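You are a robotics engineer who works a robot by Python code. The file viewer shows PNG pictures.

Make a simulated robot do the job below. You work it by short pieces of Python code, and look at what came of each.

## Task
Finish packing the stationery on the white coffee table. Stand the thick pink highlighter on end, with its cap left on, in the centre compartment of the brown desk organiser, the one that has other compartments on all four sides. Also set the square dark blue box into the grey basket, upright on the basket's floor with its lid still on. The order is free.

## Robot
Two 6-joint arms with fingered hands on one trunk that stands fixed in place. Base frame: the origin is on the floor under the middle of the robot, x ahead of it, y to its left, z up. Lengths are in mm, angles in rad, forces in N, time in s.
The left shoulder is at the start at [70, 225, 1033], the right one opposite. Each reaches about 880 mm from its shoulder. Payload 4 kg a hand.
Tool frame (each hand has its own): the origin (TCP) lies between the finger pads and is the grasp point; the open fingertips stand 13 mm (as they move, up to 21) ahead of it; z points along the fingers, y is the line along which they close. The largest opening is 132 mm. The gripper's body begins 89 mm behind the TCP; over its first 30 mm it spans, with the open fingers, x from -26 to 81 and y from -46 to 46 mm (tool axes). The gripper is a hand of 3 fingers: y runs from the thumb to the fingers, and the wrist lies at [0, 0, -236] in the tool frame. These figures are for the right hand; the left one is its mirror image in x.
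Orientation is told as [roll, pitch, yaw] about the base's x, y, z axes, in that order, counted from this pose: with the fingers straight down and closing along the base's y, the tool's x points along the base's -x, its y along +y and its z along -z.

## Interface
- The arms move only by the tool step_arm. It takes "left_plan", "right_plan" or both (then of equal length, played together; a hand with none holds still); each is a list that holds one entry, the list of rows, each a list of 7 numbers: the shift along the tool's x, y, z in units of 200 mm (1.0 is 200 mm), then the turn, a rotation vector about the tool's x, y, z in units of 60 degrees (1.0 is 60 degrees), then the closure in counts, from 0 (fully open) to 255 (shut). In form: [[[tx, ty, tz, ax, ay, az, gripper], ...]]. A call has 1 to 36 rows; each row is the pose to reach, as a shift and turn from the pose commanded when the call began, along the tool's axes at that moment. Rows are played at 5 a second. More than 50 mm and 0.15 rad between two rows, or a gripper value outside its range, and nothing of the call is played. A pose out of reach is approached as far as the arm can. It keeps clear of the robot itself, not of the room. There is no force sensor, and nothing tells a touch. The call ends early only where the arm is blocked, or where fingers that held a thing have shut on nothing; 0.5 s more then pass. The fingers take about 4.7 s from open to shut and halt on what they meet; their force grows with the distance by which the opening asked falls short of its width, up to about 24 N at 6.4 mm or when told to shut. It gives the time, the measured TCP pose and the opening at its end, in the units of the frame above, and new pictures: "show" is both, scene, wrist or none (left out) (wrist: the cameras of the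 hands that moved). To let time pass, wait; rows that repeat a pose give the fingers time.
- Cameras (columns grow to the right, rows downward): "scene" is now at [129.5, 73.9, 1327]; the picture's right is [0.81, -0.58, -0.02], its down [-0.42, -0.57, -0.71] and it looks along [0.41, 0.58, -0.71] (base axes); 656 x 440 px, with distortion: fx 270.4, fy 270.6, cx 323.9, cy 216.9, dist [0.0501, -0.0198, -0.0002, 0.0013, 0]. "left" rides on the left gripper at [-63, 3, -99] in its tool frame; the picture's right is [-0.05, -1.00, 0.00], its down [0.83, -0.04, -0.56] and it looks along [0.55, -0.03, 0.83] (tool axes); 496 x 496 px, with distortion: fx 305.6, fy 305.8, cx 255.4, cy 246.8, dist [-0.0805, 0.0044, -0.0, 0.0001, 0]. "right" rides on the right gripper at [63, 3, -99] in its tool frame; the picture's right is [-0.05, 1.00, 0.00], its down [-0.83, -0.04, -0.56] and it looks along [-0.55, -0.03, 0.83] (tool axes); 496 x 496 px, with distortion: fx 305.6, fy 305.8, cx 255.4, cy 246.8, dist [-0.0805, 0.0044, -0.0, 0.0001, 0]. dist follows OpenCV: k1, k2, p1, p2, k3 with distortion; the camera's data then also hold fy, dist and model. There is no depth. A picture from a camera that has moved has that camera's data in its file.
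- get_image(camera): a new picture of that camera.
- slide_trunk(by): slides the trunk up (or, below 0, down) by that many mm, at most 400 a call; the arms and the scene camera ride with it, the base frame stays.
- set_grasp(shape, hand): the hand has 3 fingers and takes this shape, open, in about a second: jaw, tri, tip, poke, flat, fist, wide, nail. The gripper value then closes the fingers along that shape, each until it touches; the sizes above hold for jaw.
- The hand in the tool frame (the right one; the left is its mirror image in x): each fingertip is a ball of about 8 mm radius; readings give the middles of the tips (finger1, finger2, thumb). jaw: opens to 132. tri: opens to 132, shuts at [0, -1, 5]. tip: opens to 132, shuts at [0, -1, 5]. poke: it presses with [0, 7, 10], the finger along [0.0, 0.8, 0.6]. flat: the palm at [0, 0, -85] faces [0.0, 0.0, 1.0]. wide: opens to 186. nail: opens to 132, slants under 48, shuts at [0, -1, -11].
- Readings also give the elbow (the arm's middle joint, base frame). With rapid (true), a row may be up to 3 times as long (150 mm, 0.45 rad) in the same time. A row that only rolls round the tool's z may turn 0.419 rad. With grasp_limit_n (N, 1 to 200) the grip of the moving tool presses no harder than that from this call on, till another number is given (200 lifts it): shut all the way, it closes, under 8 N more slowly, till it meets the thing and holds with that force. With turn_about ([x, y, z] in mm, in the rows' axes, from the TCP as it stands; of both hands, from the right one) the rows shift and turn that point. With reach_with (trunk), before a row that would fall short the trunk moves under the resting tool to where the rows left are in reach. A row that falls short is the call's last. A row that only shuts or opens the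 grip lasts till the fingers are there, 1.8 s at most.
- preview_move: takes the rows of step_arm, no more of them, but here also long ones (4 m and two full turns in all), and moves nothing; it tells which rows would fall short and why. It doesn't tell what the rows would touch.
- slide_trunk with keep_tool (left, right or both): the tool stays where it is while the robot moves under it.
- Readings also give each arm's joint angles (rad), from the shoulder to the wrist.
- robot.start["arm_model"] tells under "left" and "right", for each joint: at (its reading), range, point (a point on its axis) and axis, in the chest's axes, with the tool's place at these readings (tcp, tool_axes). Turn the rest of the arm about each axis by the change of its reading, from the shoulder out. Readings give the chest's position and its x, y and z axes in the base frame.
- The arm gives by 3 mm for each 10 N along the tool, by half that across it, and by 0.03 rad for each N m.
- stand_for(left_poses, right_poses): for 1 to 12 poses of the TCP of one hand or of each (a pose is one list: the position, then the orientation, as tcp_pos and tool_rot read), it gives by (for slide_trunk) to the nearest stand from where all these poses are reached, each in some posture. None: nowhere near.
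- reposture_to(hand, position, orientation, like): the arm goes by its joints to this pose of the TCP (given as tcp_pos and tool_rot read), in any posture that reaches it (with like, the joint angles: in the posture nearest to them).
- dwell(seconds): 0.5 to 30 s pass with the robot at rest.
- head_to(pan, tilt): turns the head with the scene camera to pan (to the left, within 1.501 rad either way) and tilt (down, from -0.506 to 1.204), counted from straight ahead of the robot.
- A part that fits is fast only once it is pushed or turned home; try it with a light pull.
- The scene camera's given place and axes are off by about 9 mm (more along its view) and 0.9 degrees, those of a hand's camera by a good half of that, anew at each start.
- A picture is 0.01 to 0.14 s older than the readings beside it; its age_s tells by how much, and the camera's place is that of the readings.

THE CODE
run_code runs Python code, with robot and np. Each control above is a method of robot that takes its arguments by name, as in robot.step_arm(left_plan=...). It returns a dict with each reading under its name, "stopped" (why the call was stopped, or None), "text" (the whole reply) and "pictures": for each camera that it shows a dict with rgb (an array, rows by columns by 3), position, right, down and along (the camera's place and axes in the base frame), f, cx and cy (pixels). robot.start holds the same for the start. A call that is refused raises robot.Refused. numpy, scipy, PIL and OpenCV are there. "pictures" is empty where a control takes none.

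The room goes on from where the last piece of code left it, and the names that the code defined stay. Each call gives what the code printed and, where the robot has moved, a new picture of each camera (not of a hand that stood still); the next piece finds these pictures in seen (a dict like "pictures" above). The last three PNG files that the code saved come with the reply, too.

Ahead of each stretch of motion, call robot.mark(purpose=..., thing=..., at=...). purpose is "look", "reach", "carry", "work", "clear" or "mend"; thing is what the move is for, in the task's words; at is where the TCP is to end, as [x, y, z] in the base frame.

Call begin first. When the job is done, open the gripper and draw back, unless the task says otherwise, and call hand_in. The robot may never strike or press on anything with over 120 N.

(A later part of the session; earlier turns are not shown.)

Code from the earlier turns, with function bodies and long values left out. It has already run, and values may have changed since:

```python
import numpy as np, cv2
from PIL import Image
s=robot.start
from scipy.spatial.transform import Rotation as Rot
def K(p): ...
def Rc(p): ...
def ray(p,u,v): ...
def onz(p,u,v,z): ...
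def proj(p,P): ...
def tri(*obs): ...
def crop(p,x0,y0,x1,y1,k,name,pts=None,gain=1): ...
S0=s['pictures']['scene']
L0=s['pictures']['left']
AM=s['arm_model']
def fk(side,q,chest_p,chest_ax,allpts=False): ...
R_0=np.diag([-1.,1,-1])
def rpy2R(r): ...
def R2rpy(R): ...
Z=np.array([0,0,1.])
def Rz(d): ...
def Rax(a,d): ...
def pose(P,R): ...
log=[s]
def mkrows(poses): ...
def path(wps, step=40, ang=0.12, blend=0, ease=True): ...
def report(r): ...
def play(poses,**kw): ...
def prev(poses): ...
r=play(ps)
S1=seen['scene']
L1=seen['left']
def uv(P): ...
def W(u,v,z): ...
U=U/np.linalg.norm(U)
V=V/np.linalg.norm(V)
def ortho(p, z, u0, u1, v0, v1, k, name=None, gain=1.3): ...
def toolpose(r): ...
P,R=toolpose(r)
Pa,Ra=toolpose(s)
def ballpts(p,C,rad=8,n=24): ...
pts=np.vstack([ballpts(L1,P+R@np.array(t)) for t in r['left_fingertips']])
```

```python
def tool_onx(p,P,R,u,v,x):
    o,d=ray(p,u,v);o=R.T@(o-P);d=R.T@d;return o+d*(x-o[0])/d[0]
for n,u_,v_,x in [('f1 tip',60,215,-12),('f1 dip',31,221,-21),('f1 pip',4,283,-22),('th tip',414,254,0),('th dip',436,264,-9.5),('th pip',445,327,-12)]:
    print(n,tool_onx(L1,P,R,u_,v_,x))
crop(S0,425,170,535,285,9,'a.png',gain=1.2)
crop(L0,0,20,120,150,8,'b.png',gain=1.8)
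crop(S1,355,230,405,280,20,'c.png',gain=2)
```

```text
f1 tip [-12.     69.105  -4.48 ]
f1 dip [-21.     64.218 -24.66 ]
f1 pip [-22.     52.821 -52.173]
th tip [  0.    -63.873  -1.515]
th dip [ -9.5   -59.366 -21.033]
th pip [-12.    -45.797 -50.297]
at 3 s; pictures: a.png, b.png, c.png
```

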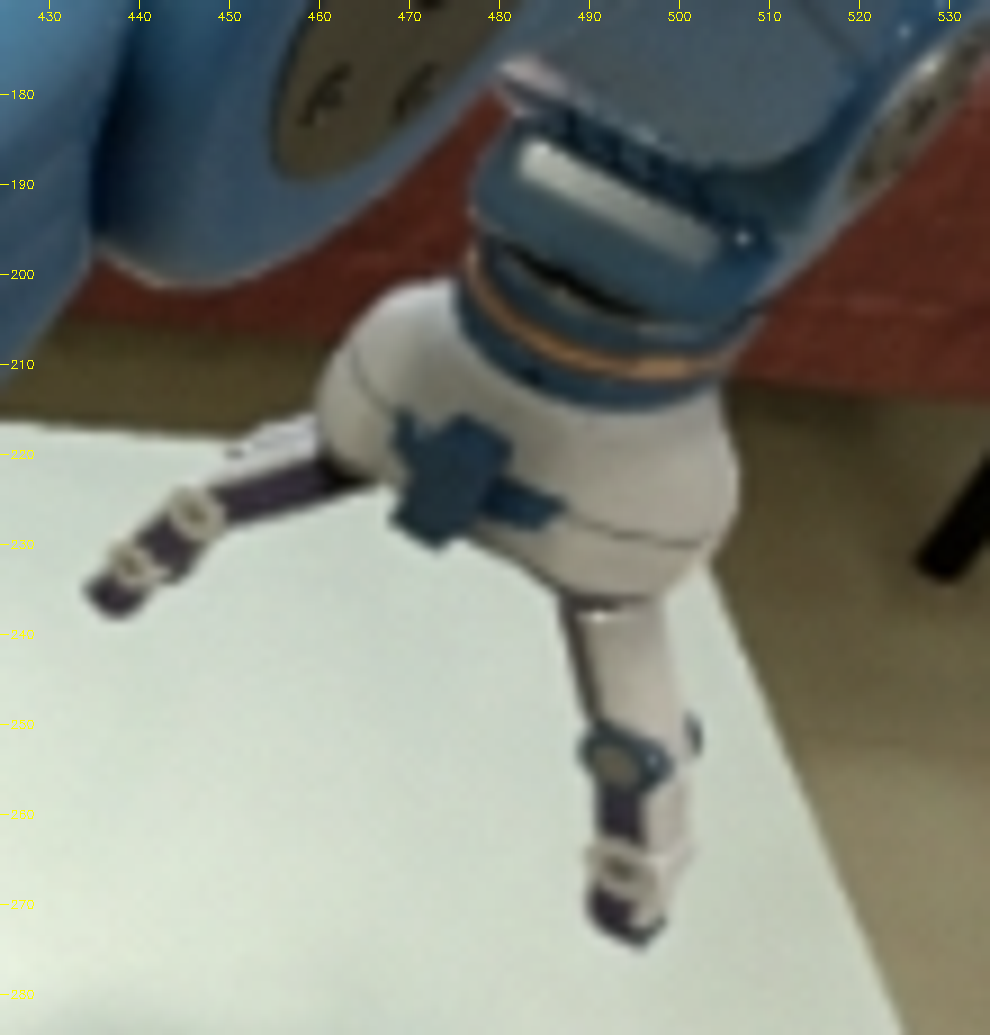

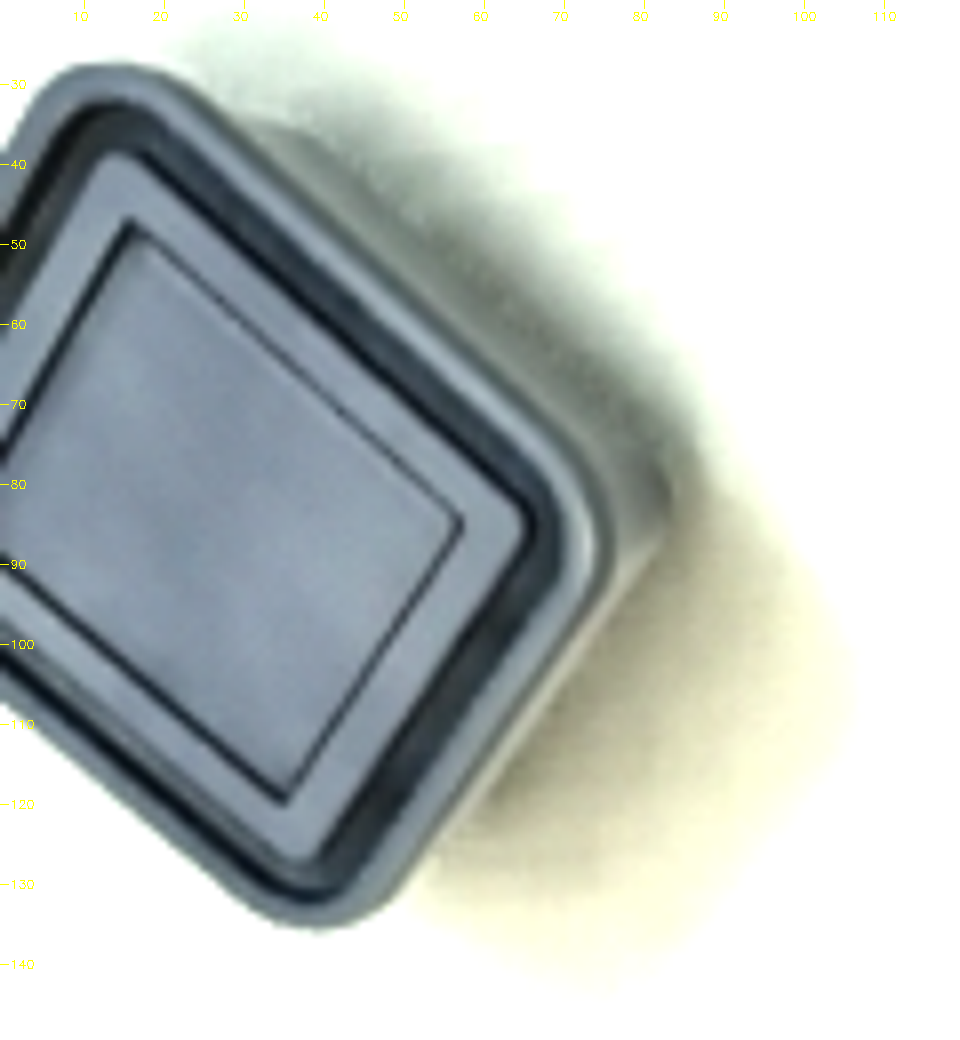

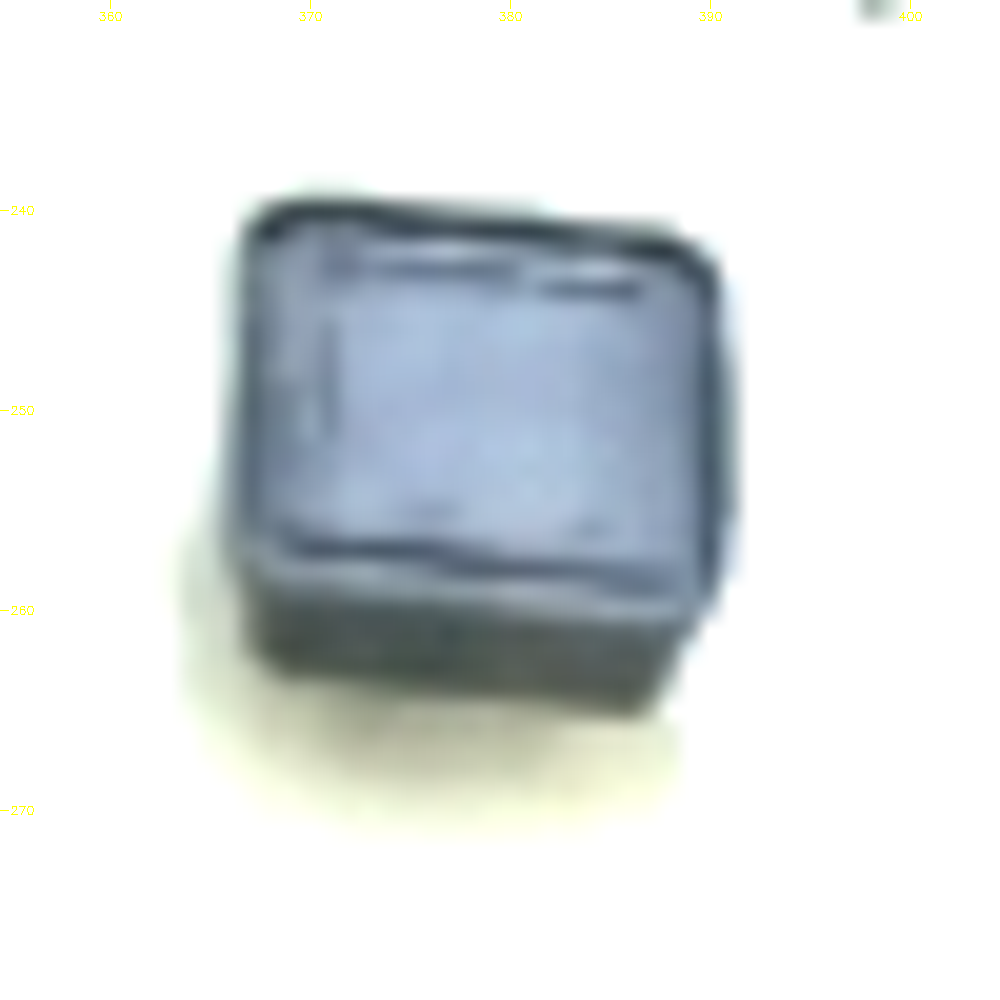

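```python
for rr in log:
    Pm,Rm,pp=fk('left',rr['left_joint angles'],np.array(rr['chest position']),rr['chest axes'],True)
    Pt,Rt=toolpose(rr);print(Pt-Pm,np.degrees(Rot.from_matrix(Rt@Rm.T).as_rotvec()),rr['chest axes'])
Pm,Rm=fk('right',s['right_joint angles'],np.array(s['chest position']),s['chest axes']);print(np.array(s['right_tcp_pos'])-Pm)
yawV=np.degrees(np.arctan2(V[1],V[0]));print(yawV)
def RT(lean,yaw=0,flip=False): return Rz(yaw)@Rax(U,-lean)@Rz(yawV+(180 if flip else 0))@R_0
for lean in (20,23,26,30):
    a=pose(W(-121,846,428),RT(lean));b=pose(W(122,800,432),RT(lean));c=pose(W(122,800,540),RT(lean));d=pose(W(-121,846,540),RT(lean))
    print(lean,[robot.stand_for(left_poses=x)['text'] for x in ([a],[b],[a,b],[a,b,c],[a,b,c,d])])
```

```text
[ 16.545   0.326 -12.713] [-0.055  1.145  0.041] [[0.9998, 0.0, -0.0193], [0.0, 1.0, 0.0], [0.0193, 0.0, 0.9998]]
[ 14.687  -0.321 -13.401] [-0.016  1.099 -0.108] [[0.9998, 0.0, -0.0193], [0.0, 1.0, -0.0001], [0.0193, 0.0001, 0.9998]]
[ 15.374   0.191 -11.872]
45.72932696487252
20 ['by: -300.0', 'by: -300.0', 'by: -300.0', 'by: None', 'by: None']
23 ['by: -400.0', 'by: -300.0', 'by: -300.0', 'by: None', 'by: None']
26 ['by: -400.0', 'by: -200.0', 'by: -200.0', 'by: None', 'by: None']
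30 ['by: -400.0', 'by: -200.0', 'by: -200.0', 'by: None', 'by: None']
at 3 s; pictures: scene
```

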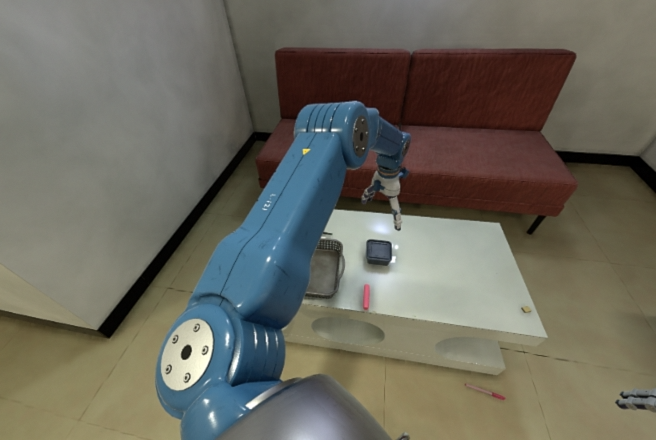

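```python
from scipy.optimize import least_squares
Rt_=Rot.from_rotvec([0,0.0193,0]).as_matrix()
CH=np.array(s['chest axes'])
def fkL(q,h,allpts=False):
    out=fk('left',q,np.array([0.0193*h-1,-0.5,h]),CH,True)
    if allpts: return Rt_@out[0],Rt_@out[1],[Rt_@x for x in out[2]]
    return Rt_@out[0],Rt_@out[1]
rng=np.array(AM['left']['range']);idx=[0,1,3,4,5,6]
def ik(P,R,h,q0,bounded=True):
    def f(x):
        q=np.zeros(7);q[idx]=x;p,r_=fkL(q,h)
        return np.r_[p-P,300*Rot.from_matrix(r_@R.T).as_rotvec()]
    lo,hi=(rng[idx,0],rng[idx,1]) if bounded else (-np.inf,np.inf)
    x0=np.array(q0,float)[idx]
    if bounded: x0=np.clip(x0,lo+1e-3,hi-1e-3)
    o=least_squares(f,x0,bounds=(lo,hi),max_nfev=60);q=np.zeros(7);q[idx]=o.x
    return q,float(np.linalg.norm(o.fun))
q0=r['left_joint angles']
for lean in (18,22,26):
  for h in (700,760,820):
    q=q0;print('lean',lean,'h',h)
    for p_ in [(-95,710,620),(-121,846,428),(-121,820,520),(0,810,530),(122,800,520),(122,800,432)]:
        q,e=ik(W(*p_),RT(lean),h,q);print('   ',p_,q,round(e,1))
```

```text
lean 18 h 700
    (-95, 710, 620) [ 2.77   0.502  0.     1.6   -0.787 -0.954  2.523] 0.0
    (-121, 846, 428) [ 1.991  0.464  0.     0.887 -0.401 -0.782  2.16 ] 0.0
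    (-121, 820, 520) [ 2.263  0.47   0.     1.08  -0.534 -0.872  2.248] 0.0
    (0, 810, 530) [ 2.573  0.809  0.     1.357 -0.96  -0.894  2.324] 0.0
    (122, 800, 520) [ 2.967  1.283  0.     1.419 -1.461 -1.194  2.277] 8.9
    (122, 800, 432) [ 2.89   1.437  0.     1.469 -1.636 -1.081  2.347] 0.0
lean 18 h 760
    (-95, 710, 620) [ 2.693  0.545  0.     1.677 -0.901 -0.831  2.631] 0.0
    (-121, 846, 428) [ 1.854  0.454  0.     0.836 -0.342 -0.701  2.144] 0.0
    (-121, 820, 520) [ 2.166  0.478  0.     1.107 -0.54  -0.753  2.277] 0.0
    (0, 810, 530) [ 2.461  0.83   0.     1.384 -1.    -0.767  2.377] 0.0
    (122, 800, 520) [ 2.967  1.434  0.     1.466 -1.631 -1.163  2.327] 3.8
    (122, 800, 432) [ 2.566  1.298  0.     1.433 -1.479 -0.782  2.379] 0.0
lean 18 h 820
    (-95, 710, 620) [ 2.586  0.572  0.     1.719 -1.016 -0.711  2.744] 0.0
    (-121, 846, 428) [ 1.682  0.434  0.     0.716 -0.244 -0.657  2.103] 0.0
    (-121, 820, 520) [ 2.043  0.473  0.     1.089 -0.516 -0.649  2.285] 0.0
    (0, 810, 530) [ 2.314  0.821  0.     1.373 -0.992 -0.63   2.404] 0.0
    (122, 800, 520) [ 2.779  1.421  0.     1.466 -1.62  -0.974  2.369] 0.0
    (122, 800, 432) [ 2.237  1.145  0.     1.359 -1.25  -0.502  2.349] 0.0
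lean 22 h 700
    (-95, 710, 620) [ 2.8    0.501  0.     1.67  -0.891 -0.897  2.621] 0.0
    (-121, 846, 428) [ 2.041  0.467  0.     1.004 -0.533 -0.669  2.278] 0.0
    (-121, 820, 520) [ 2.307  0.474  0.     1.181 -0.653 -0.778  2.357] 0.0
    (0, 810, 530) [ 2.621  0.839  0.     1.443 -1.114 -0.845  2.447] 0.0
    (122, 800, 520) [ 2.967  1.289  0.     1.453 -1.531 -1.158  2.334] 18.8
    (122, 800, 432) [ 2.967  1.52   0.     1.51  -1.792 -1.12   2.4  ] 7.4
lean 22 h 760
    (-95, 710, 620) [ 2.717  0.545  0.     1.744 -1.029 -0.784  2.754] 0.0
    (-121, 846, 428) [ 1.903  0.456  0.     0.954 -0.485 -0.583  2.273] 0.0
    (-121, 820, 520) [ 2.204  0.48   0.     1.201 -0.68  -0.661  2.407] 0.0
    (0, 810, 530) [ 2.503  0.859  0.     1.465 -1.178 -0.721  2.523] 0.0
    (122, 800, 520) [ 2.967  1.445  0.     1.499 -1.71  -1.134  2.386] 13.2
    (122, 800, 432) [ 2.711  1.445  0.     1.506 -1.748 -0.865  2.481] 0.0
lean 22 h 820
    (-95, 710, 620) [ 2.603  0.571  0.     1.782 -1.174 -0.675  2.897] 0.0
    (-121, 846, 428) [ 1.736  0.434  0.     0.846 -0.391 -0.526  2.235] 0.0
    (-121, 820, 520) [ 2.077  0.474  0.     1.181 -0.677 -0.557  2.438] 0.0
    (0, 810, 530) [ 2.349  0.846  0.     1.451 -1.203 -0.582  2.587] 0.0
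    (122, 800, 520) [ 2.926  1.571  0.     1.512 -1.848 -1.076  2.416] 5.9
    (122, 800, 432) [ 2.967  1.843  0.     1.475 -2.106 -1.052  2.376] 9.6
lean 26 h 700
    (-95, 710, 620) [ 2.825  0.5    0.     1.738 -1.006 -0.848  2.73 ] 0.0
    (-121, 846, 428) [ 2.078  0.469  0.     1.102 -0.695 -0.575  2.431] 0.0
    (-121, 820, 520) [ 2.342  0.476  0.     1.27  -0.793 -0.697  2.488] 0.0
    (0, 810, 530) [ 2.663  0.87   0.     1.522 -1.278 -0.811  2.578] 0.0
    (122, 800, 520) [ 2.967  1.297  0.     1.491 -1.612 -1.126  2.401] 28.2
    (122, 800, 432) [ 2.967  1.538  0.     1.544 -1.885 -1.099  2.464] 16.1
lean 26 h 760
    (-95, 710, 620) [ 2.735  0.543  0.     1.807 -1.169 -0.749  2.89 ] 0.0
    (-121, 846, 428) [ 1.937  0.455  0.     1.051 -0.67  -0.486  2.449] 0.0
    (-121, 820, 520) [ 2.233  0.481  0.     1.285 -0.848 -0.585  2.568] 0.0
    (0, 810, 530) [ 2.537  0.888  0.     1.539 -1.369 -0.693  2.682] 0.0
    (122, 800, 520) [ 2.967  1.459  0.     1.535 -1.8   -1.111  2.453] 22.1
    (122, 800, 432) [ 2.821  1.571  0.     1.548 -1.953 -0.943  2.531] 5.5
lean 26 h 820
    (-95, 710, 620) [ 2.611  0.566  0.     1.817 -1.288 -0.659  3.002] 6.1
    (-121, 846, 428) [ 1.772  0.432  0.     0.948 -0.59  -0.42   2.425] 0.0
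    (-121, 820, 520) [ 2.102  0.473  0.     1.261 -0.881 -0.483  2.636] 0.0
    (0, 810, 530) [ 2.375  0.869  0.     1.521 -1.432 -0.555  2.79 ] 0.0
    (122, 800, 520) [ 2.905  1.571  0.     1.546 -1.93  -1.037  2.491] 14.2
    (122, 800, 432) [ 2.967  1.868  0.     1.497 -2.2   -1.031  2.427] 1.1
at 3 s; pictures: none, as the robot has not moved
```

```python
for lean in (13,15,17):
  for h in (720,760,790):
    q=q0;print('lean',lean,'h',h)
    for p_ in [(-95,710,620),(-121,846,428),(-121,835,515),(0,820,520),(118,800,510),(118,800,432)]:
        q,e=ik(W(*p_),RT(lean),h,q);pp=fkL(q,h,True)[2];print('   ',p_,q,round(e,1),round(np.linalg.norm(pp[5]-pp[1])))
for lean in (13,15,17):
    a=pose(W(-121,846,428),RT(lean));b=pose(W(118,800,432),RT(lean));c=pose(W(118,800,510),RT(lean));d=pose(W(-121,835,515),RT(lean))
    print(lean,[robot.stand_for(left_poses=x)['text'] for x in ([a],[a,b,c,d])])
```

```text
lean 13 h 720
    (-95, 710, 620) [ 2.706  0.518  0.     1.538 -0.7   -0.99   2.443] 0.0 502
    (-121, 846, 428) [ 1.859  0.457  0.     0.688 -0.243 -0.924  2.041] 0.0 623
    (-121, 835, 515) [ 2.09   0.465  0.     0.828 -0.353 -1.007  2.092] 0.0 610
    (0, 820, 520) [ 2.412  0.77   0.     1.197 -0.743 -0.919  2.155] 0.0 563
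    (118, 800, 510) [ 2.844  1.245  0.     1.373 -1.332 -1.138  2.223] 0.0 533
    (118, 800, 432) [ 2.593  1.215  0.     1.358 -1.258 -0.903  2.229] 0.0 536
lean 13 h 760
    (-95, 710, 620) [ 2.656  0.544  0.     1.589 -0.758 -0.903  2.497] 0.0 491
    (-121, 846, 428) [ 1.761  0.45   0.     0.638 -0.195 -0.882  2.026] 0.0 627
    (-121, 835, 515) [ 2.029  0.469  0.     0.845 -0.339 -0.93   2.096] 0.0 608
    (0, 820, 520) [ 2.336  0.778  0.     1.21  -0.737 -0.834  2.164] 0.0 560
    (118, 800, 510) [ 2.749  1.26   0.     1.379 -1.336 -1.041  2.238] 0.0 532
    (118, 800, 432) [ 2.429  1.168  0.     1.331 -1.162 -0.762  2.206] 0.0 540
lean 13 h 790
    (-95, 710, 620) [ 2.609  0.56   0.     1.616 -0.8   -0.838  2.537] 0.0 486
    (-121, 846, 428) [ 1.672  0.441  0.     0.57  -0.149 -0.866  2.01 ] 0.0 631
    (-121, 835, 515) [ 1.972  0.468  0.     0.842 -0.319 -0.88   2.093] 0.0 609
    (0, 820, 520) [ 2.269  0.777  0.     1.208 -0.717 -0.771  2.161] 0.0 561
    (118, 800, 510) [ 2.649  1.246  0.     1.373 -1.305 -0.948  2.24 ] 0.0 533
    (118, 800, 432) [ 2.294  1.12   0.     1.3   -1.055 -0.656  2.167] 0.0 546
lean 15 h 720
    (-95, 710, 620) [ 2.724  0.518  0.     1.575 -0.748 -0.958  2.487] 0.0 494
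    (-121, 846, 428) [ 1.9    0.459  0.     0.772 -0.298 -0.85   2.084] 0.0 616
    (-121, 835, 515) [ 2.125  0.468  0.     0.898 -0.403 -0.944  2.133] 0.0 603
    (0, 820, 520) [ 2.442  0.783  0.     1.247 -0.813 -0.881  2.211] 0.0 555
    (118, 800, 510) [ 2.916  1.307  0.     1.417 -1.444 -1.163  2.269] 0.0 525
    (118, 800, 432) [ 2.65   1.265  0.     1.401 -1.372 -0.912  2.29 ] 0.0 528
lean 15 h 760
    (-95, 710, 620) [ 2.672  0.545  0.     1.625 -0.813 -0.873  2.548] 0.0 484
    (-121, 846, 428) [ 1.804  0.452  0.     0.727 -0.252 -0.804  2.069] 0.0 619
    (-121, 835, 515) [ 2.061  0.471  0.     0.913 -0.391 -0.868  2.14 ] 0.0 601
    (0, 820, 520) [ 2.364  0.791  0.     1.259 -0.813 -0.795  2.225] 0.0 553
    (118, 800, 510) [ 2.821  1.322  0.     1.422 -1.454 -1.067  2.289] 0.0 524
    (118, 800, 432) [ 2.474  1.207  0.     1.374 -1.278 -0.756  2.28 ] 0.0 533
lean 15 h 790
    (-95, 710, 620) [ 2.624  0.561  0.     1.651 -0.861 -0.81   2.594] 0.0 478
    (-121, 846, 428) [ 1.72   0.443  0.     0.67  -0.206 -0.782  2.051] 0.0 624
    (-121, 835, 515) [ 2.004  0.47   0.     0.909 -0.374 -0.817  2.138] 0.0 601
    (0, 820, 520) [ 2.295  0.789  0.     1.256 -0.797 -0.73   2.227] 0.0 553
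    (118, 800, 510) [ 2.714  1.302  0.     1.415 -1.423 -0.966  2.297] 0.0 525
    (118, 800, 432) [ 2.332  1.152  0.     1.342 -1.175 -0.638  2.252] 0.0 538
lean 17 h 720
    (-95, 710, 620) [ 2.74   0.518  0.     1.612 -0.798 -0.927  2.534] 0.0 486
    (-121, 846, 428) [ 1.934  0.461  0.     0.844 -0.355 -0.783  2.131] 0.0 608
    (-121, 835, 515) [ 2.156  0.47   0.     0.962 -0.456 -0.886  2.179] 0.0 595
    (0, 820, 520) [ 2.469  0.797  0.     1.295 -0.887 -0.845  2.27 ] 0.0 547
    (118, 800, 510) [ 2.967  1.353  0.     1.449 -1.531 -1.182  2.303] 2.0 519
    (118, 800, 432) [ 2.714  1.325  0.     1.442 -1.493 -0.935  2.346] 0.0 520
lean 17 h 760
    (-95, 710, 620) [ 2.686  0.545  0.     1.66  -0.871 -0.844  2.603] 0.0 476
    (-121, 846, 428) [ 1.839  0.453  0.     0.802 -0.311 -0.734  2.117] 0.0 613
    (-121, 835, 515) [ 2.09   0.473  0.     0.975 -0.448 -0.81   2.188] 0.0 594
    (0, 820, 520) [ 2.389  0.804  0.     1.305 -0.893 -0.759  2.291] 0.0 545
    (118, 800, 510) [ 2.915  1.409  0.     1.463 -1.592 -1.12   2.33 ] 0.0 516
    (118, 800, 432) [ 2.521  1.251  0.     1.414 -1.398 -0.76   2.352] 0.0 525
lean 17 h 790
    (-95, 710, 620) [ 2.637  0.561  0.     1.686 -0.925 -0.783  2.655] 0.0 471
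    (-121, 846, 428) [ 1.758  0.445  0.     0.751 -0.266 -0.708  2.1  ] 0.0 617
    (-121, 835, 515) [ 2.032  0.472  0.     0.97  -0.433 -0.758  2.19 ] 0.0 594
    (0, 820, 520) [ 2.319  0.802  0.     1.302 -0.883 -0.693  2.298] 0.0 546
    (118, 800, 510) [ 2.792  1.376  0.     1.456 -1.553 -1.004  2.347] 0.0 518
    (118, 800, 432) [ 2.368  1.186  0.     1.382 -1.299 -0.628  2.339] 0.0 531
13 ['by: None', 'by: None']
15 ['by: None', 'by: None']
17 ['by: None', 'by: None']
at 3 s; pictures: scene
```

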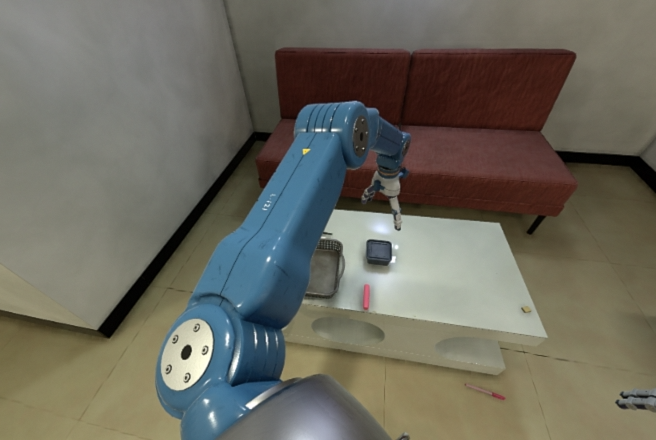

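```python
tgt=W(-90,760,630)
ps=path([(tgt,RT(16),0)])
pr=prev(ps)
if 'every row is in reach' in pr['text']:
    robot.mark(purpose="reach",thing="square dark blue box",at=[float(x) for x in tgt])
    r=play(ps,show='wrist');L2=r['pictures']['left'];r2=r
    r=robot.slide_trunk(by=-265,keep_tool='left');log.append(r);report(r);print(r['text'])
```

```text
10 rows: every row is in reach
left fingertips at the last pose, as now bent (base frame): [[550.0, 543.0, 629.0], [534.0, 526.0, 622.0], [648.0, 431.0, 627.0]]
t 5.9 stopped None tcp [593.9 483.2 630.3] err [-1.062  1.826  0.3  ] rot err deg [-0.457  0.291  0.019] w 131.7
 q [1.977, 0.534, 0.0, 1.361, -0.773, -0.384, 2.543] tips [[-11.8, 73.5, 4.7], [11.7, 73.1, 5.4], [0.6, -75.9, 3.7]] elbow [338.8, 391.7, 1116.7] chest [18.9, -0.3, 1034.9]
t 10.6 stopped None tcp [593.8 483.4 631.4] err [-1.162  2.026  1.4  ] rot err deg [-0.21   0.051 -0.096] w 131.7
 q [2.59, 0.572, 0.0, 1.45, -0.768, -0.906, 2.421] tips [[-11.8, 73.5, 4.7], [11.7, 73.1, 5.4], [0.6, -75.9, 3.7]] elbow [237.3, 398.5, 983.3] chest [15.5, -0.6, 767.6]
time: 10.6
left_tcp_pos: [593.8, 483.4, 631.4]
left_tool_rot: [-0.002, -0.276, 0.797]
left_gripper_width: 131.7
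left_shape: jaw
left_fingertips: [[-11.8, 73.5, 4.7], [11.7, 73.1, 5.4], [0.6, -75.9, 3.7]]
left_joint angles: [2.59, 0.572, 0.0, 1.45, -0.768, -0.906, 2.421]
left_elbow: [237.3, 398.5, 983.3]
right_tcp_pos: [658.7, -224.8, 415.8]
right_tool_rot: [0.0, 0.001, 0.0]
right_gripper_width: 131.9
right_shape: jaw
right_fingertips: [[12.1, 73.6, 5.3], [-12.1, 74.7, 5.5], [-0.1, -75.2, 4.0]]
right_joint angles: [1.904, 0.0, 0.0, 1.03, 0.0, -0.857, -1.571]
right_elbow: [385.9, -223.5, 844.6]
trunk travel left (down, up): [-301.0, 539.0]
chest position: [15.5, -0.6, 767.6]
chest axes: [[0.9998, 0.0, -0.0191], [0.0, 1.0, 0.0], [0.0191, 0.0, 0.9998]]
head pan, tilt: [0.946, 0.771]
at 11 s; pictures: scene, right, left
```

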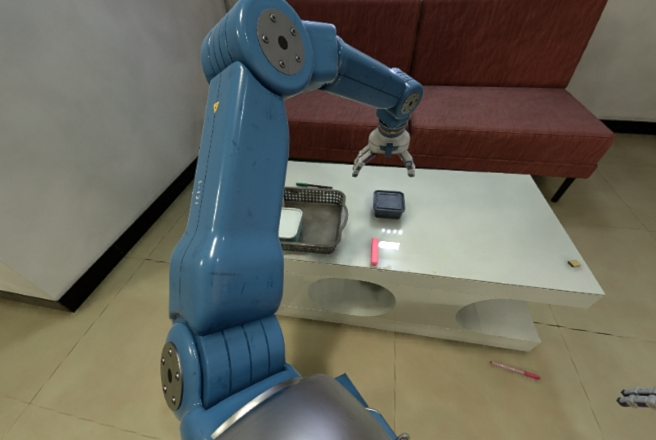

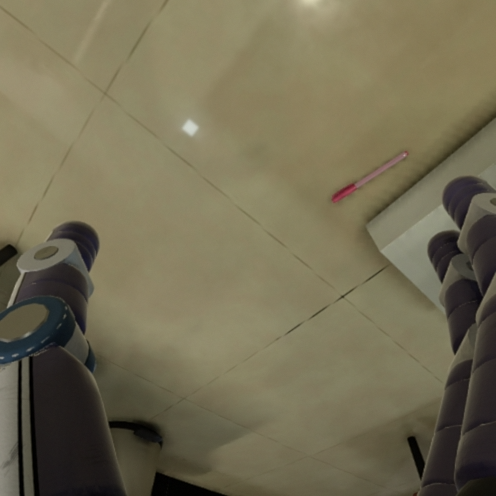

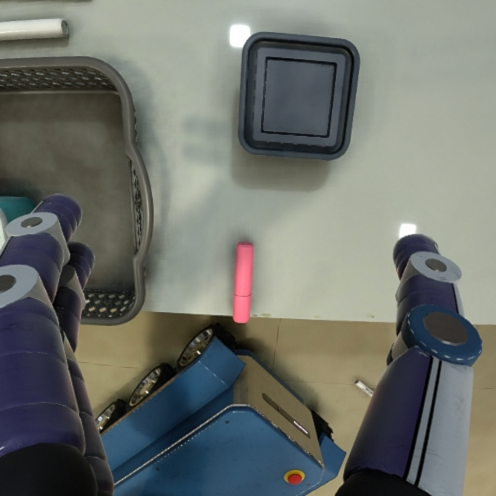

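```python
S3=seen['scene'];L3=seen['left'];r3=r
crop(L3,210,20,380,180,6,'a.png',gain=1.6); crop(L3,0,0,280,340,3,'b.png',gain=1.3); crop(S3,270,130,430,280,7,'c.png',gain=1.3)
```

```text
at 11 s; pictures: a.png, b.png, c.png
```

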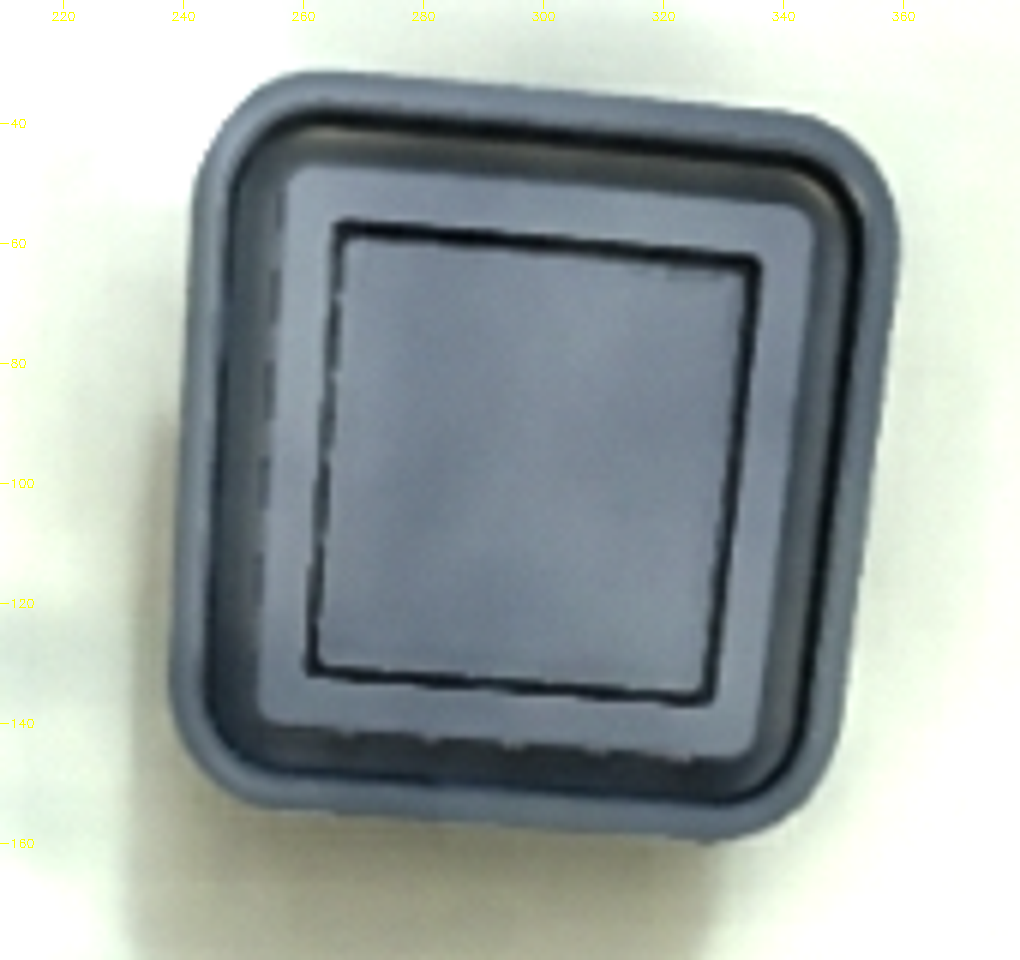

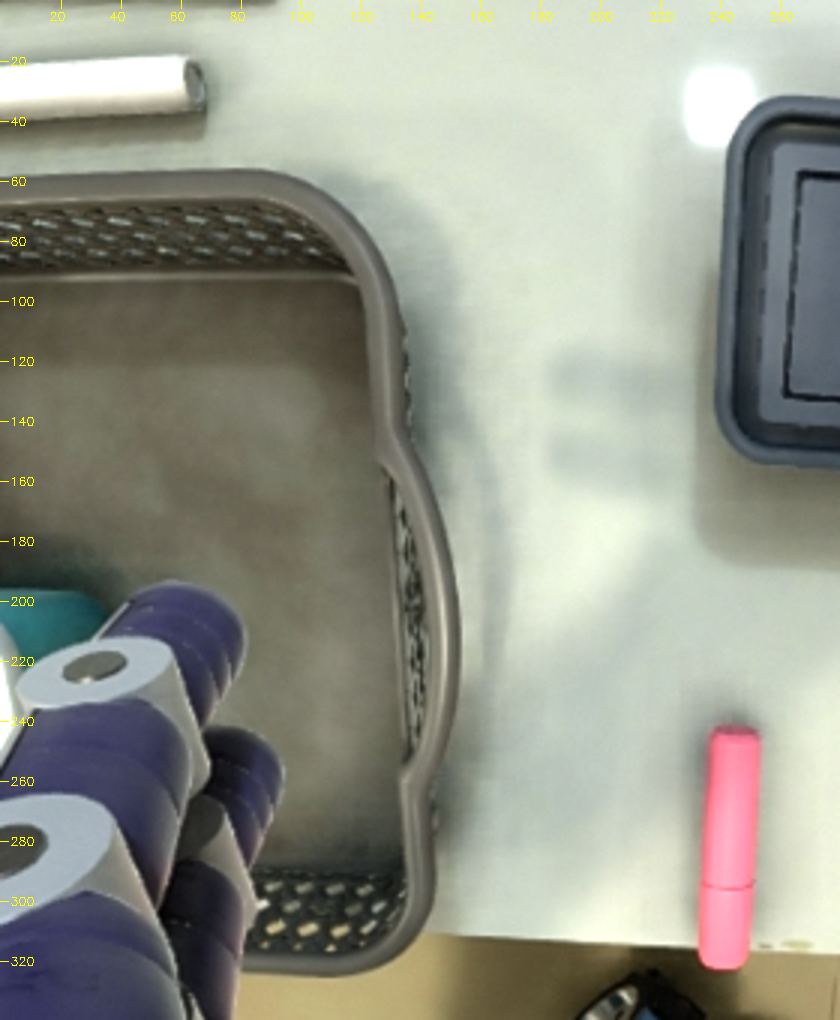

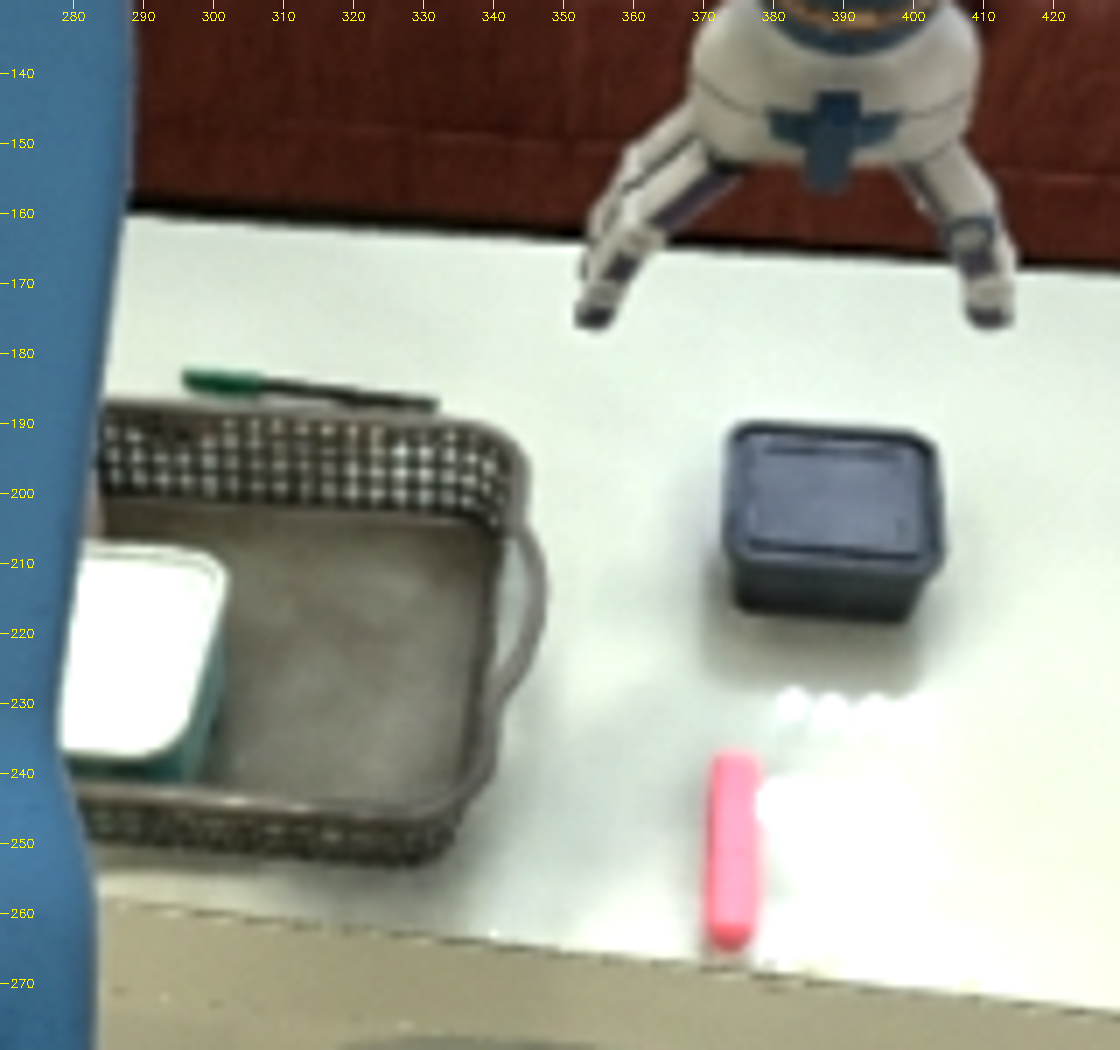

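```python
def pinkmask(p,box=None):
    a=p['rgb'].astype(int);m=((a[...,0]-a[...,1]>45)&(a[...,0]>140)).astype(np.uint8)
    n,lab,st,ce=cv2.connectedComponentsWithStats(m);i=1+np.argmax(st[1:,4]);return (lab==i),ce[i]
pics={'L0':L0,'L1':L1,'L3':L3,'S0':S0,'S1':S1,'S3':S3}
OBS={
'c1':{'L0':(16.3,47.5),'L1':(208.9,7.5),'L3':(335.2,63.2)},
'c2':{'L0':(57.5,85),'L1':(253.1,52.1),'L3':(328.2,136)},
'c3':{'L0':(35,119.8),'L1':(217.3,95.9),'L3':(261.5,130.8)},
'c4':{'L1':(173.1,54.9),'L3':(266.3,57.7)},
'cc':{'L1':(213.2,53.5),'L3':(297.9,98),'S3':(388.8,200.4),'S1':(378.85,249.8)},
'hc':{k:tuple(pinkmask(pics[k])[1]) for k in ('L0','L1','L3','S1')},
'we':{'L3':(64.5,27.8),'L1':(80,157.8)},
'j1':{'L3':(127.2,153.5),'L1':(173.3,184.5),'S3':(341.8,206.8)},
'j2':{'L3':(133.5,258.8),'L1':(232.5,230.8)},
'spot':{'L3':(265,315),'L0':(172.5,201),'L1':(337.5,189.3)},
'pt':{'L1':(68.5,128),'S3':(332,187.3),'S1':(331.8,233.7)},
'pc':{'L1':(27,198),'S3':(295.6,183.6)},
'tc':{'S1':(547.5,337),'S3':(604.5,294)},
}
OBS['hc']['S3']=(374.1,251)
print(OBS['hc'])
def tipw(rr,i): P,R=toolpose(rr);return P+R@np.array(rr['left_fingertips'][i])
KN=[('S3',tipw(r3,2),(410.9,174.1)),('S3',tipw(r3,1),(354.4,174.1)),('S1',tipw(log[1],2),(397.2,227.8)),('S0',tipw(s,2),(494.2,271.2)),('S0',tipw(s,1),(437.5,235.3))]
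def corr(p,c,e=np.zeros(6)):
    q=dict(p);R=Rc(p);q['position']=p['position']+R@(c[:3]+e[:3]);R2=R@Rot.from_rotvec(np.radians(c[3:]+e[3:])).as_matrix()
    q['right'],q['down'],q['along']=R2.T;return q
def BA(verbose=True):
    names=list(OBS);pk=list(pics)
    X0=[tri(*[(pics[k],*v) for k,v in OBS[n].items()])[0] for n in names]
    def unpack(x):
        E=x[12:12+6*len(pk)].reshape(-1,6)
        return {k:corr(pics[k],x[:6] if k[0]=='L' else x[6:12],E[i]) for i,k in enumerate(pk)},x[12+6*len(pk):].reshape(-1,3),E
    def f(x):
        C,X,E=unpack(x);res=[]
        for n,Xi in zip(names,X):
            for k,v in OBS[n].items(): res+=list((proj(C[k],Xi)[0]-v)/0.6)
        for k,Xi,v in KN: res+=list((proj(C[k],Xi)[0]-v)/1.2)
        return np.r_[res,x[:6]/[3,3,4,.35,.35,.35],x[6:12]/[6,6,8,.6,.6,.6],(E/[.8,.8,.8,.12,.12,.12]).ravel()]
    o=least_squares(f,np.r_[np.zeros(12+6*len(pk)),np.ravel(X0)],loss='soft_l1',f_scale=2)
    C,X,E=unpack(o.x);sd=np.sqrt(np.diag(np.linalg.inv(o.jac.T@o.jac)))
    if verbose:
        print('cost',o.cost,'L',o.x[:6],sd[:6],'S',o.x[6:12])
        for i,(n,Xi) in enumerate(zip(names,X)): print(n,uv(Xi).round(1),sd[12+6*len(pk)+3*i:][:3].round(1),{k:float(np.linalg.norm(proj(C[k],Xi)[0]-v).round(1)) for k,v in OBS[n].items()})
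        print([(proj(C[k],Xi)[0]-v).round(1) for k,Xi,v in KN])
    return C,dict(zip(names,X)),o.x[:6],o.x[6:12]
C,XP,cL,cS=BA()
ortho(C['L3'],451,-200,200,580,920,3,'a.png',1.5);ortho(C['S3'],403,-200,200,580,920,3,'b.png',1.5)
```

```text
{'L0': (np.float64(134.16320885200554), np.float64(196.9017980636238)), 'L1': (np.float64(303.9740990990991), np.float64(182.84797297297297)), 'L3': (np.float64(242.61111111111111), np.float64(283.0)), 'S1': (np.float64(366.0223880597015), np.float64(295.97014925373134)), 'S3': (374.1, 251)}
cost 16.000365154424777 L [ 5.749 -1.284 -5.921  0.366  0.057 -0.035] [2.052 2.127 2.964 0.288 0.237 0.247] S [-3.601 -2.864 -3.388 -0.177 -0.535  0.479]
c1 [-161.7  877.3  452.9] [1.8 2.  3.5] {'L0': 0.1, 'L1': 0.2, 'L3': 0.1}
c2 [-161.4  814.9  453.5] [1.7 1.8 3.5] {'L0': 0.3, 'L1': 0.3, 'L3': 0.2}
c3 [-99.8 815.8 453.1] [1.6 1.9 3.6] {'L0': 0.3, 'L1': 0.4, 'L3': 0.3}
c4 [-100.6  879.1  448.9] [1.8 2.2 5. ] {'L1': 0.4, 'L3': 0.3}
cc [-131.   846.3  452.6] [1.7 1.9 3.7] {'L1': 0.3, 'L3': 0.3, 'S3': 0.2, 'S1': 0.1}
hc [-88.4 650.8 423.1] [1.7 1.7 3.5] {'L0': 0.4, 'L1': 0.6, 'L3': 0.4, 'S1': 0.3, 'S3': 0.6}
we [106.9 915.9 402.2] [ 2.8  6.7 10.3] {'L3': 0.0, 'L1': 0.0}
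j1 [ 22.6 791.  458.5] [1.7 2.1 3.9] {'L3': 0.4, 'L1': 0.4, 'S3': 0.3}
j2 [ 24.1 687.3 456.9] [ 6.8  1.9 12.4] {'L3': 0.3, 'L1': 0.4}
spot [-116.9  600.3  406.2] [2.  1.8 4.1] {'L3': 0.6, 'L0': 1.0, 'L1': 2.1}
pt [ 73.7 946.  410.6] [2.  3.5 5.2] {'L1': 0.1, 'S3': 0.3, 'S1': 0.1}
pc [218.8 952.1 411.8] [2.5 4.7 5.5] {'L1': 0.0, 'S3': 0.1}
tc [-668.   601.5  404. ] [13.8  3.9 13.6] {'S1': 0.2, 'S3': 0.2}
[array([ 0.3, -0.7]), array([ 0.3, -0.4]), array([ 0.2, -0.7]), array([0.2, 0. ]), array([0.5, 0.6])]
at 11 s; pictures: a.png, b.png
```

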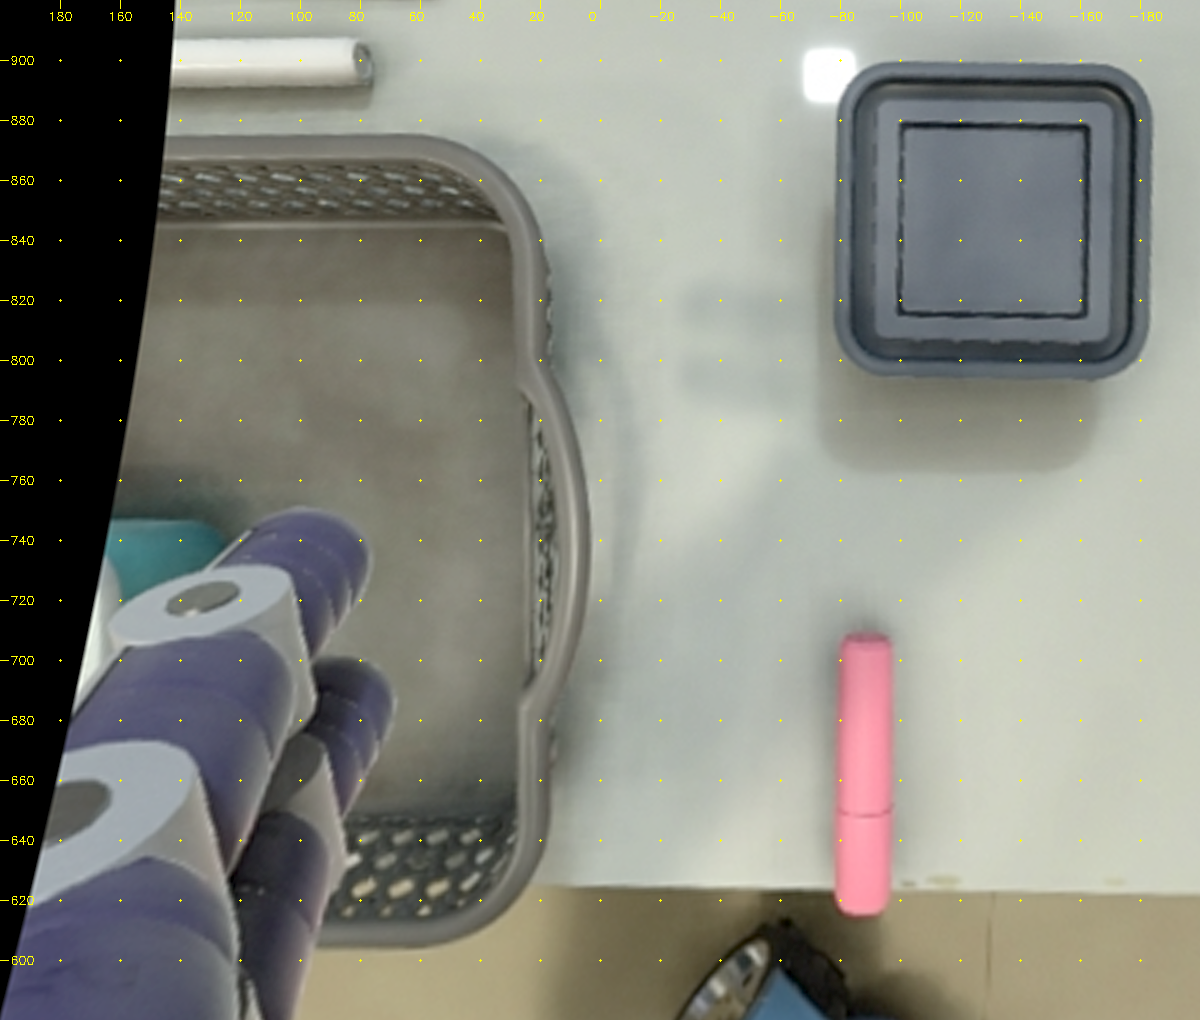

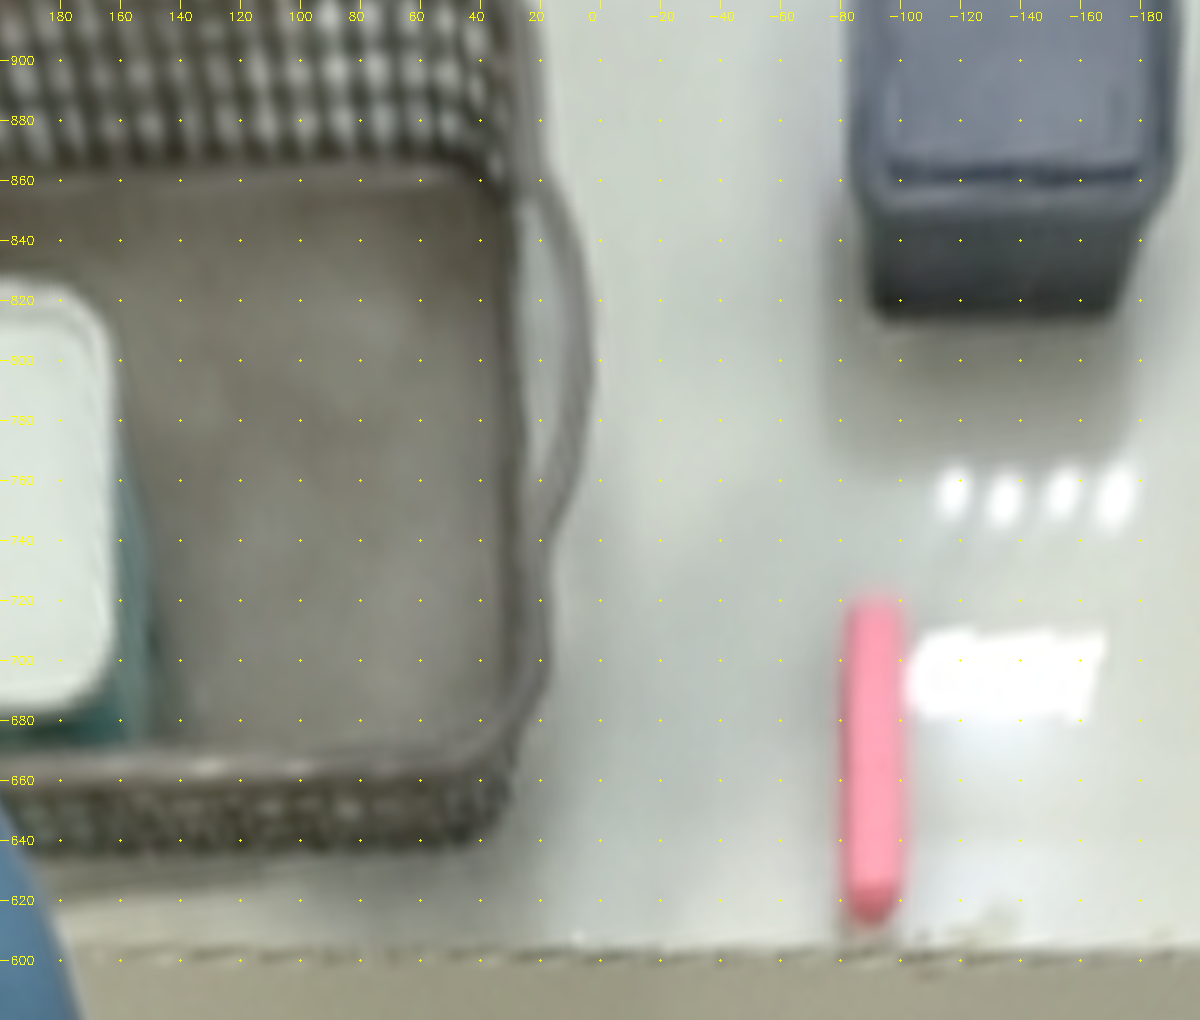

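```python
Gb=W(-131,848,440);Rb=RT(16,-0.5)
ps=path([(Gb+np.array([0,0,55])-V*6,Rb,10),(Gb,Rb,12)],step=32,blend=1.0)
pr=prev(ps)
if 'every row is in reach' in pr['text']:
    robot.mark(purpose="reach",thing="square dark blue box",at=[float(x) for x in Gb])
    r=play(ps)
```

```text
9 rows: every row is in reach
left fingertips at the last pose, as now bent (base frame): [[641.0, 579.0, 439.0], [625.0, 562.0, 432.0], [739.0, 465.0, 437.0]]
t 12.8 stopped None tcp [685.2 516.8 442.1] err [-0.548  1.034  2.1  ] rot err deg [-0.208 -0.026 -0.127] w 126.7
 q [1.843, 0.45, 0.0, 0.785, -0.284, -0.766, 2.087] tips [[-12.3, 71.5, 5.4], [12.2, 70.5, 5.0], [-1.1, -72.3, 4.2]] elbow [359.3, 361.7, 818.7] chest [15.6, -0.6, 767.7]
at 13 s; pictures: scene, left
```

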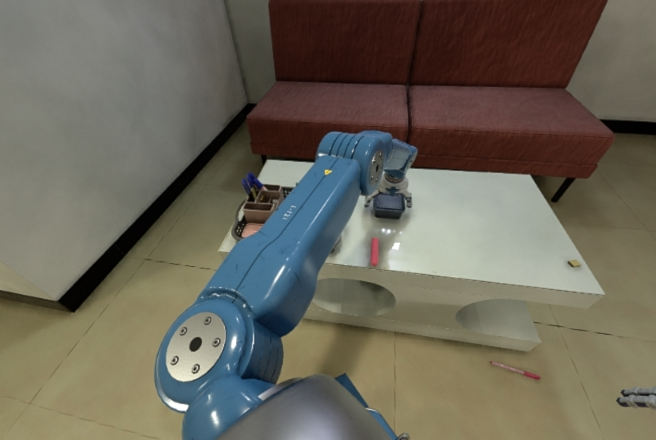

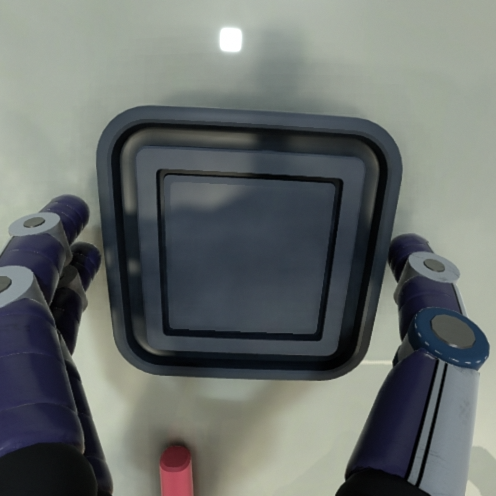

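```python
S4=seen['scene'];L4=seen['left'];r4=r
def avg(cam,n=8):
    ps_=[robot.get_image(camera=cam)['pictures'][cam] for _ in range(n)]
    p=dict(ps_[-1]);p['rgb']=np.mean([x['rgb'] for x in ps_],0).round().astype(np.uint8);return p
S4=avg('scene')
crop(L4,130,150,370,360,4,'a.png',gain=1.8); crop(S4,225,160,305,250,12,'b.png',gain=1.6); crop(S4,350,160,430,280,9,'c.png',gain=1.3)
```

```text
at 13 s; pictures: a.png, b.png, c.png
```

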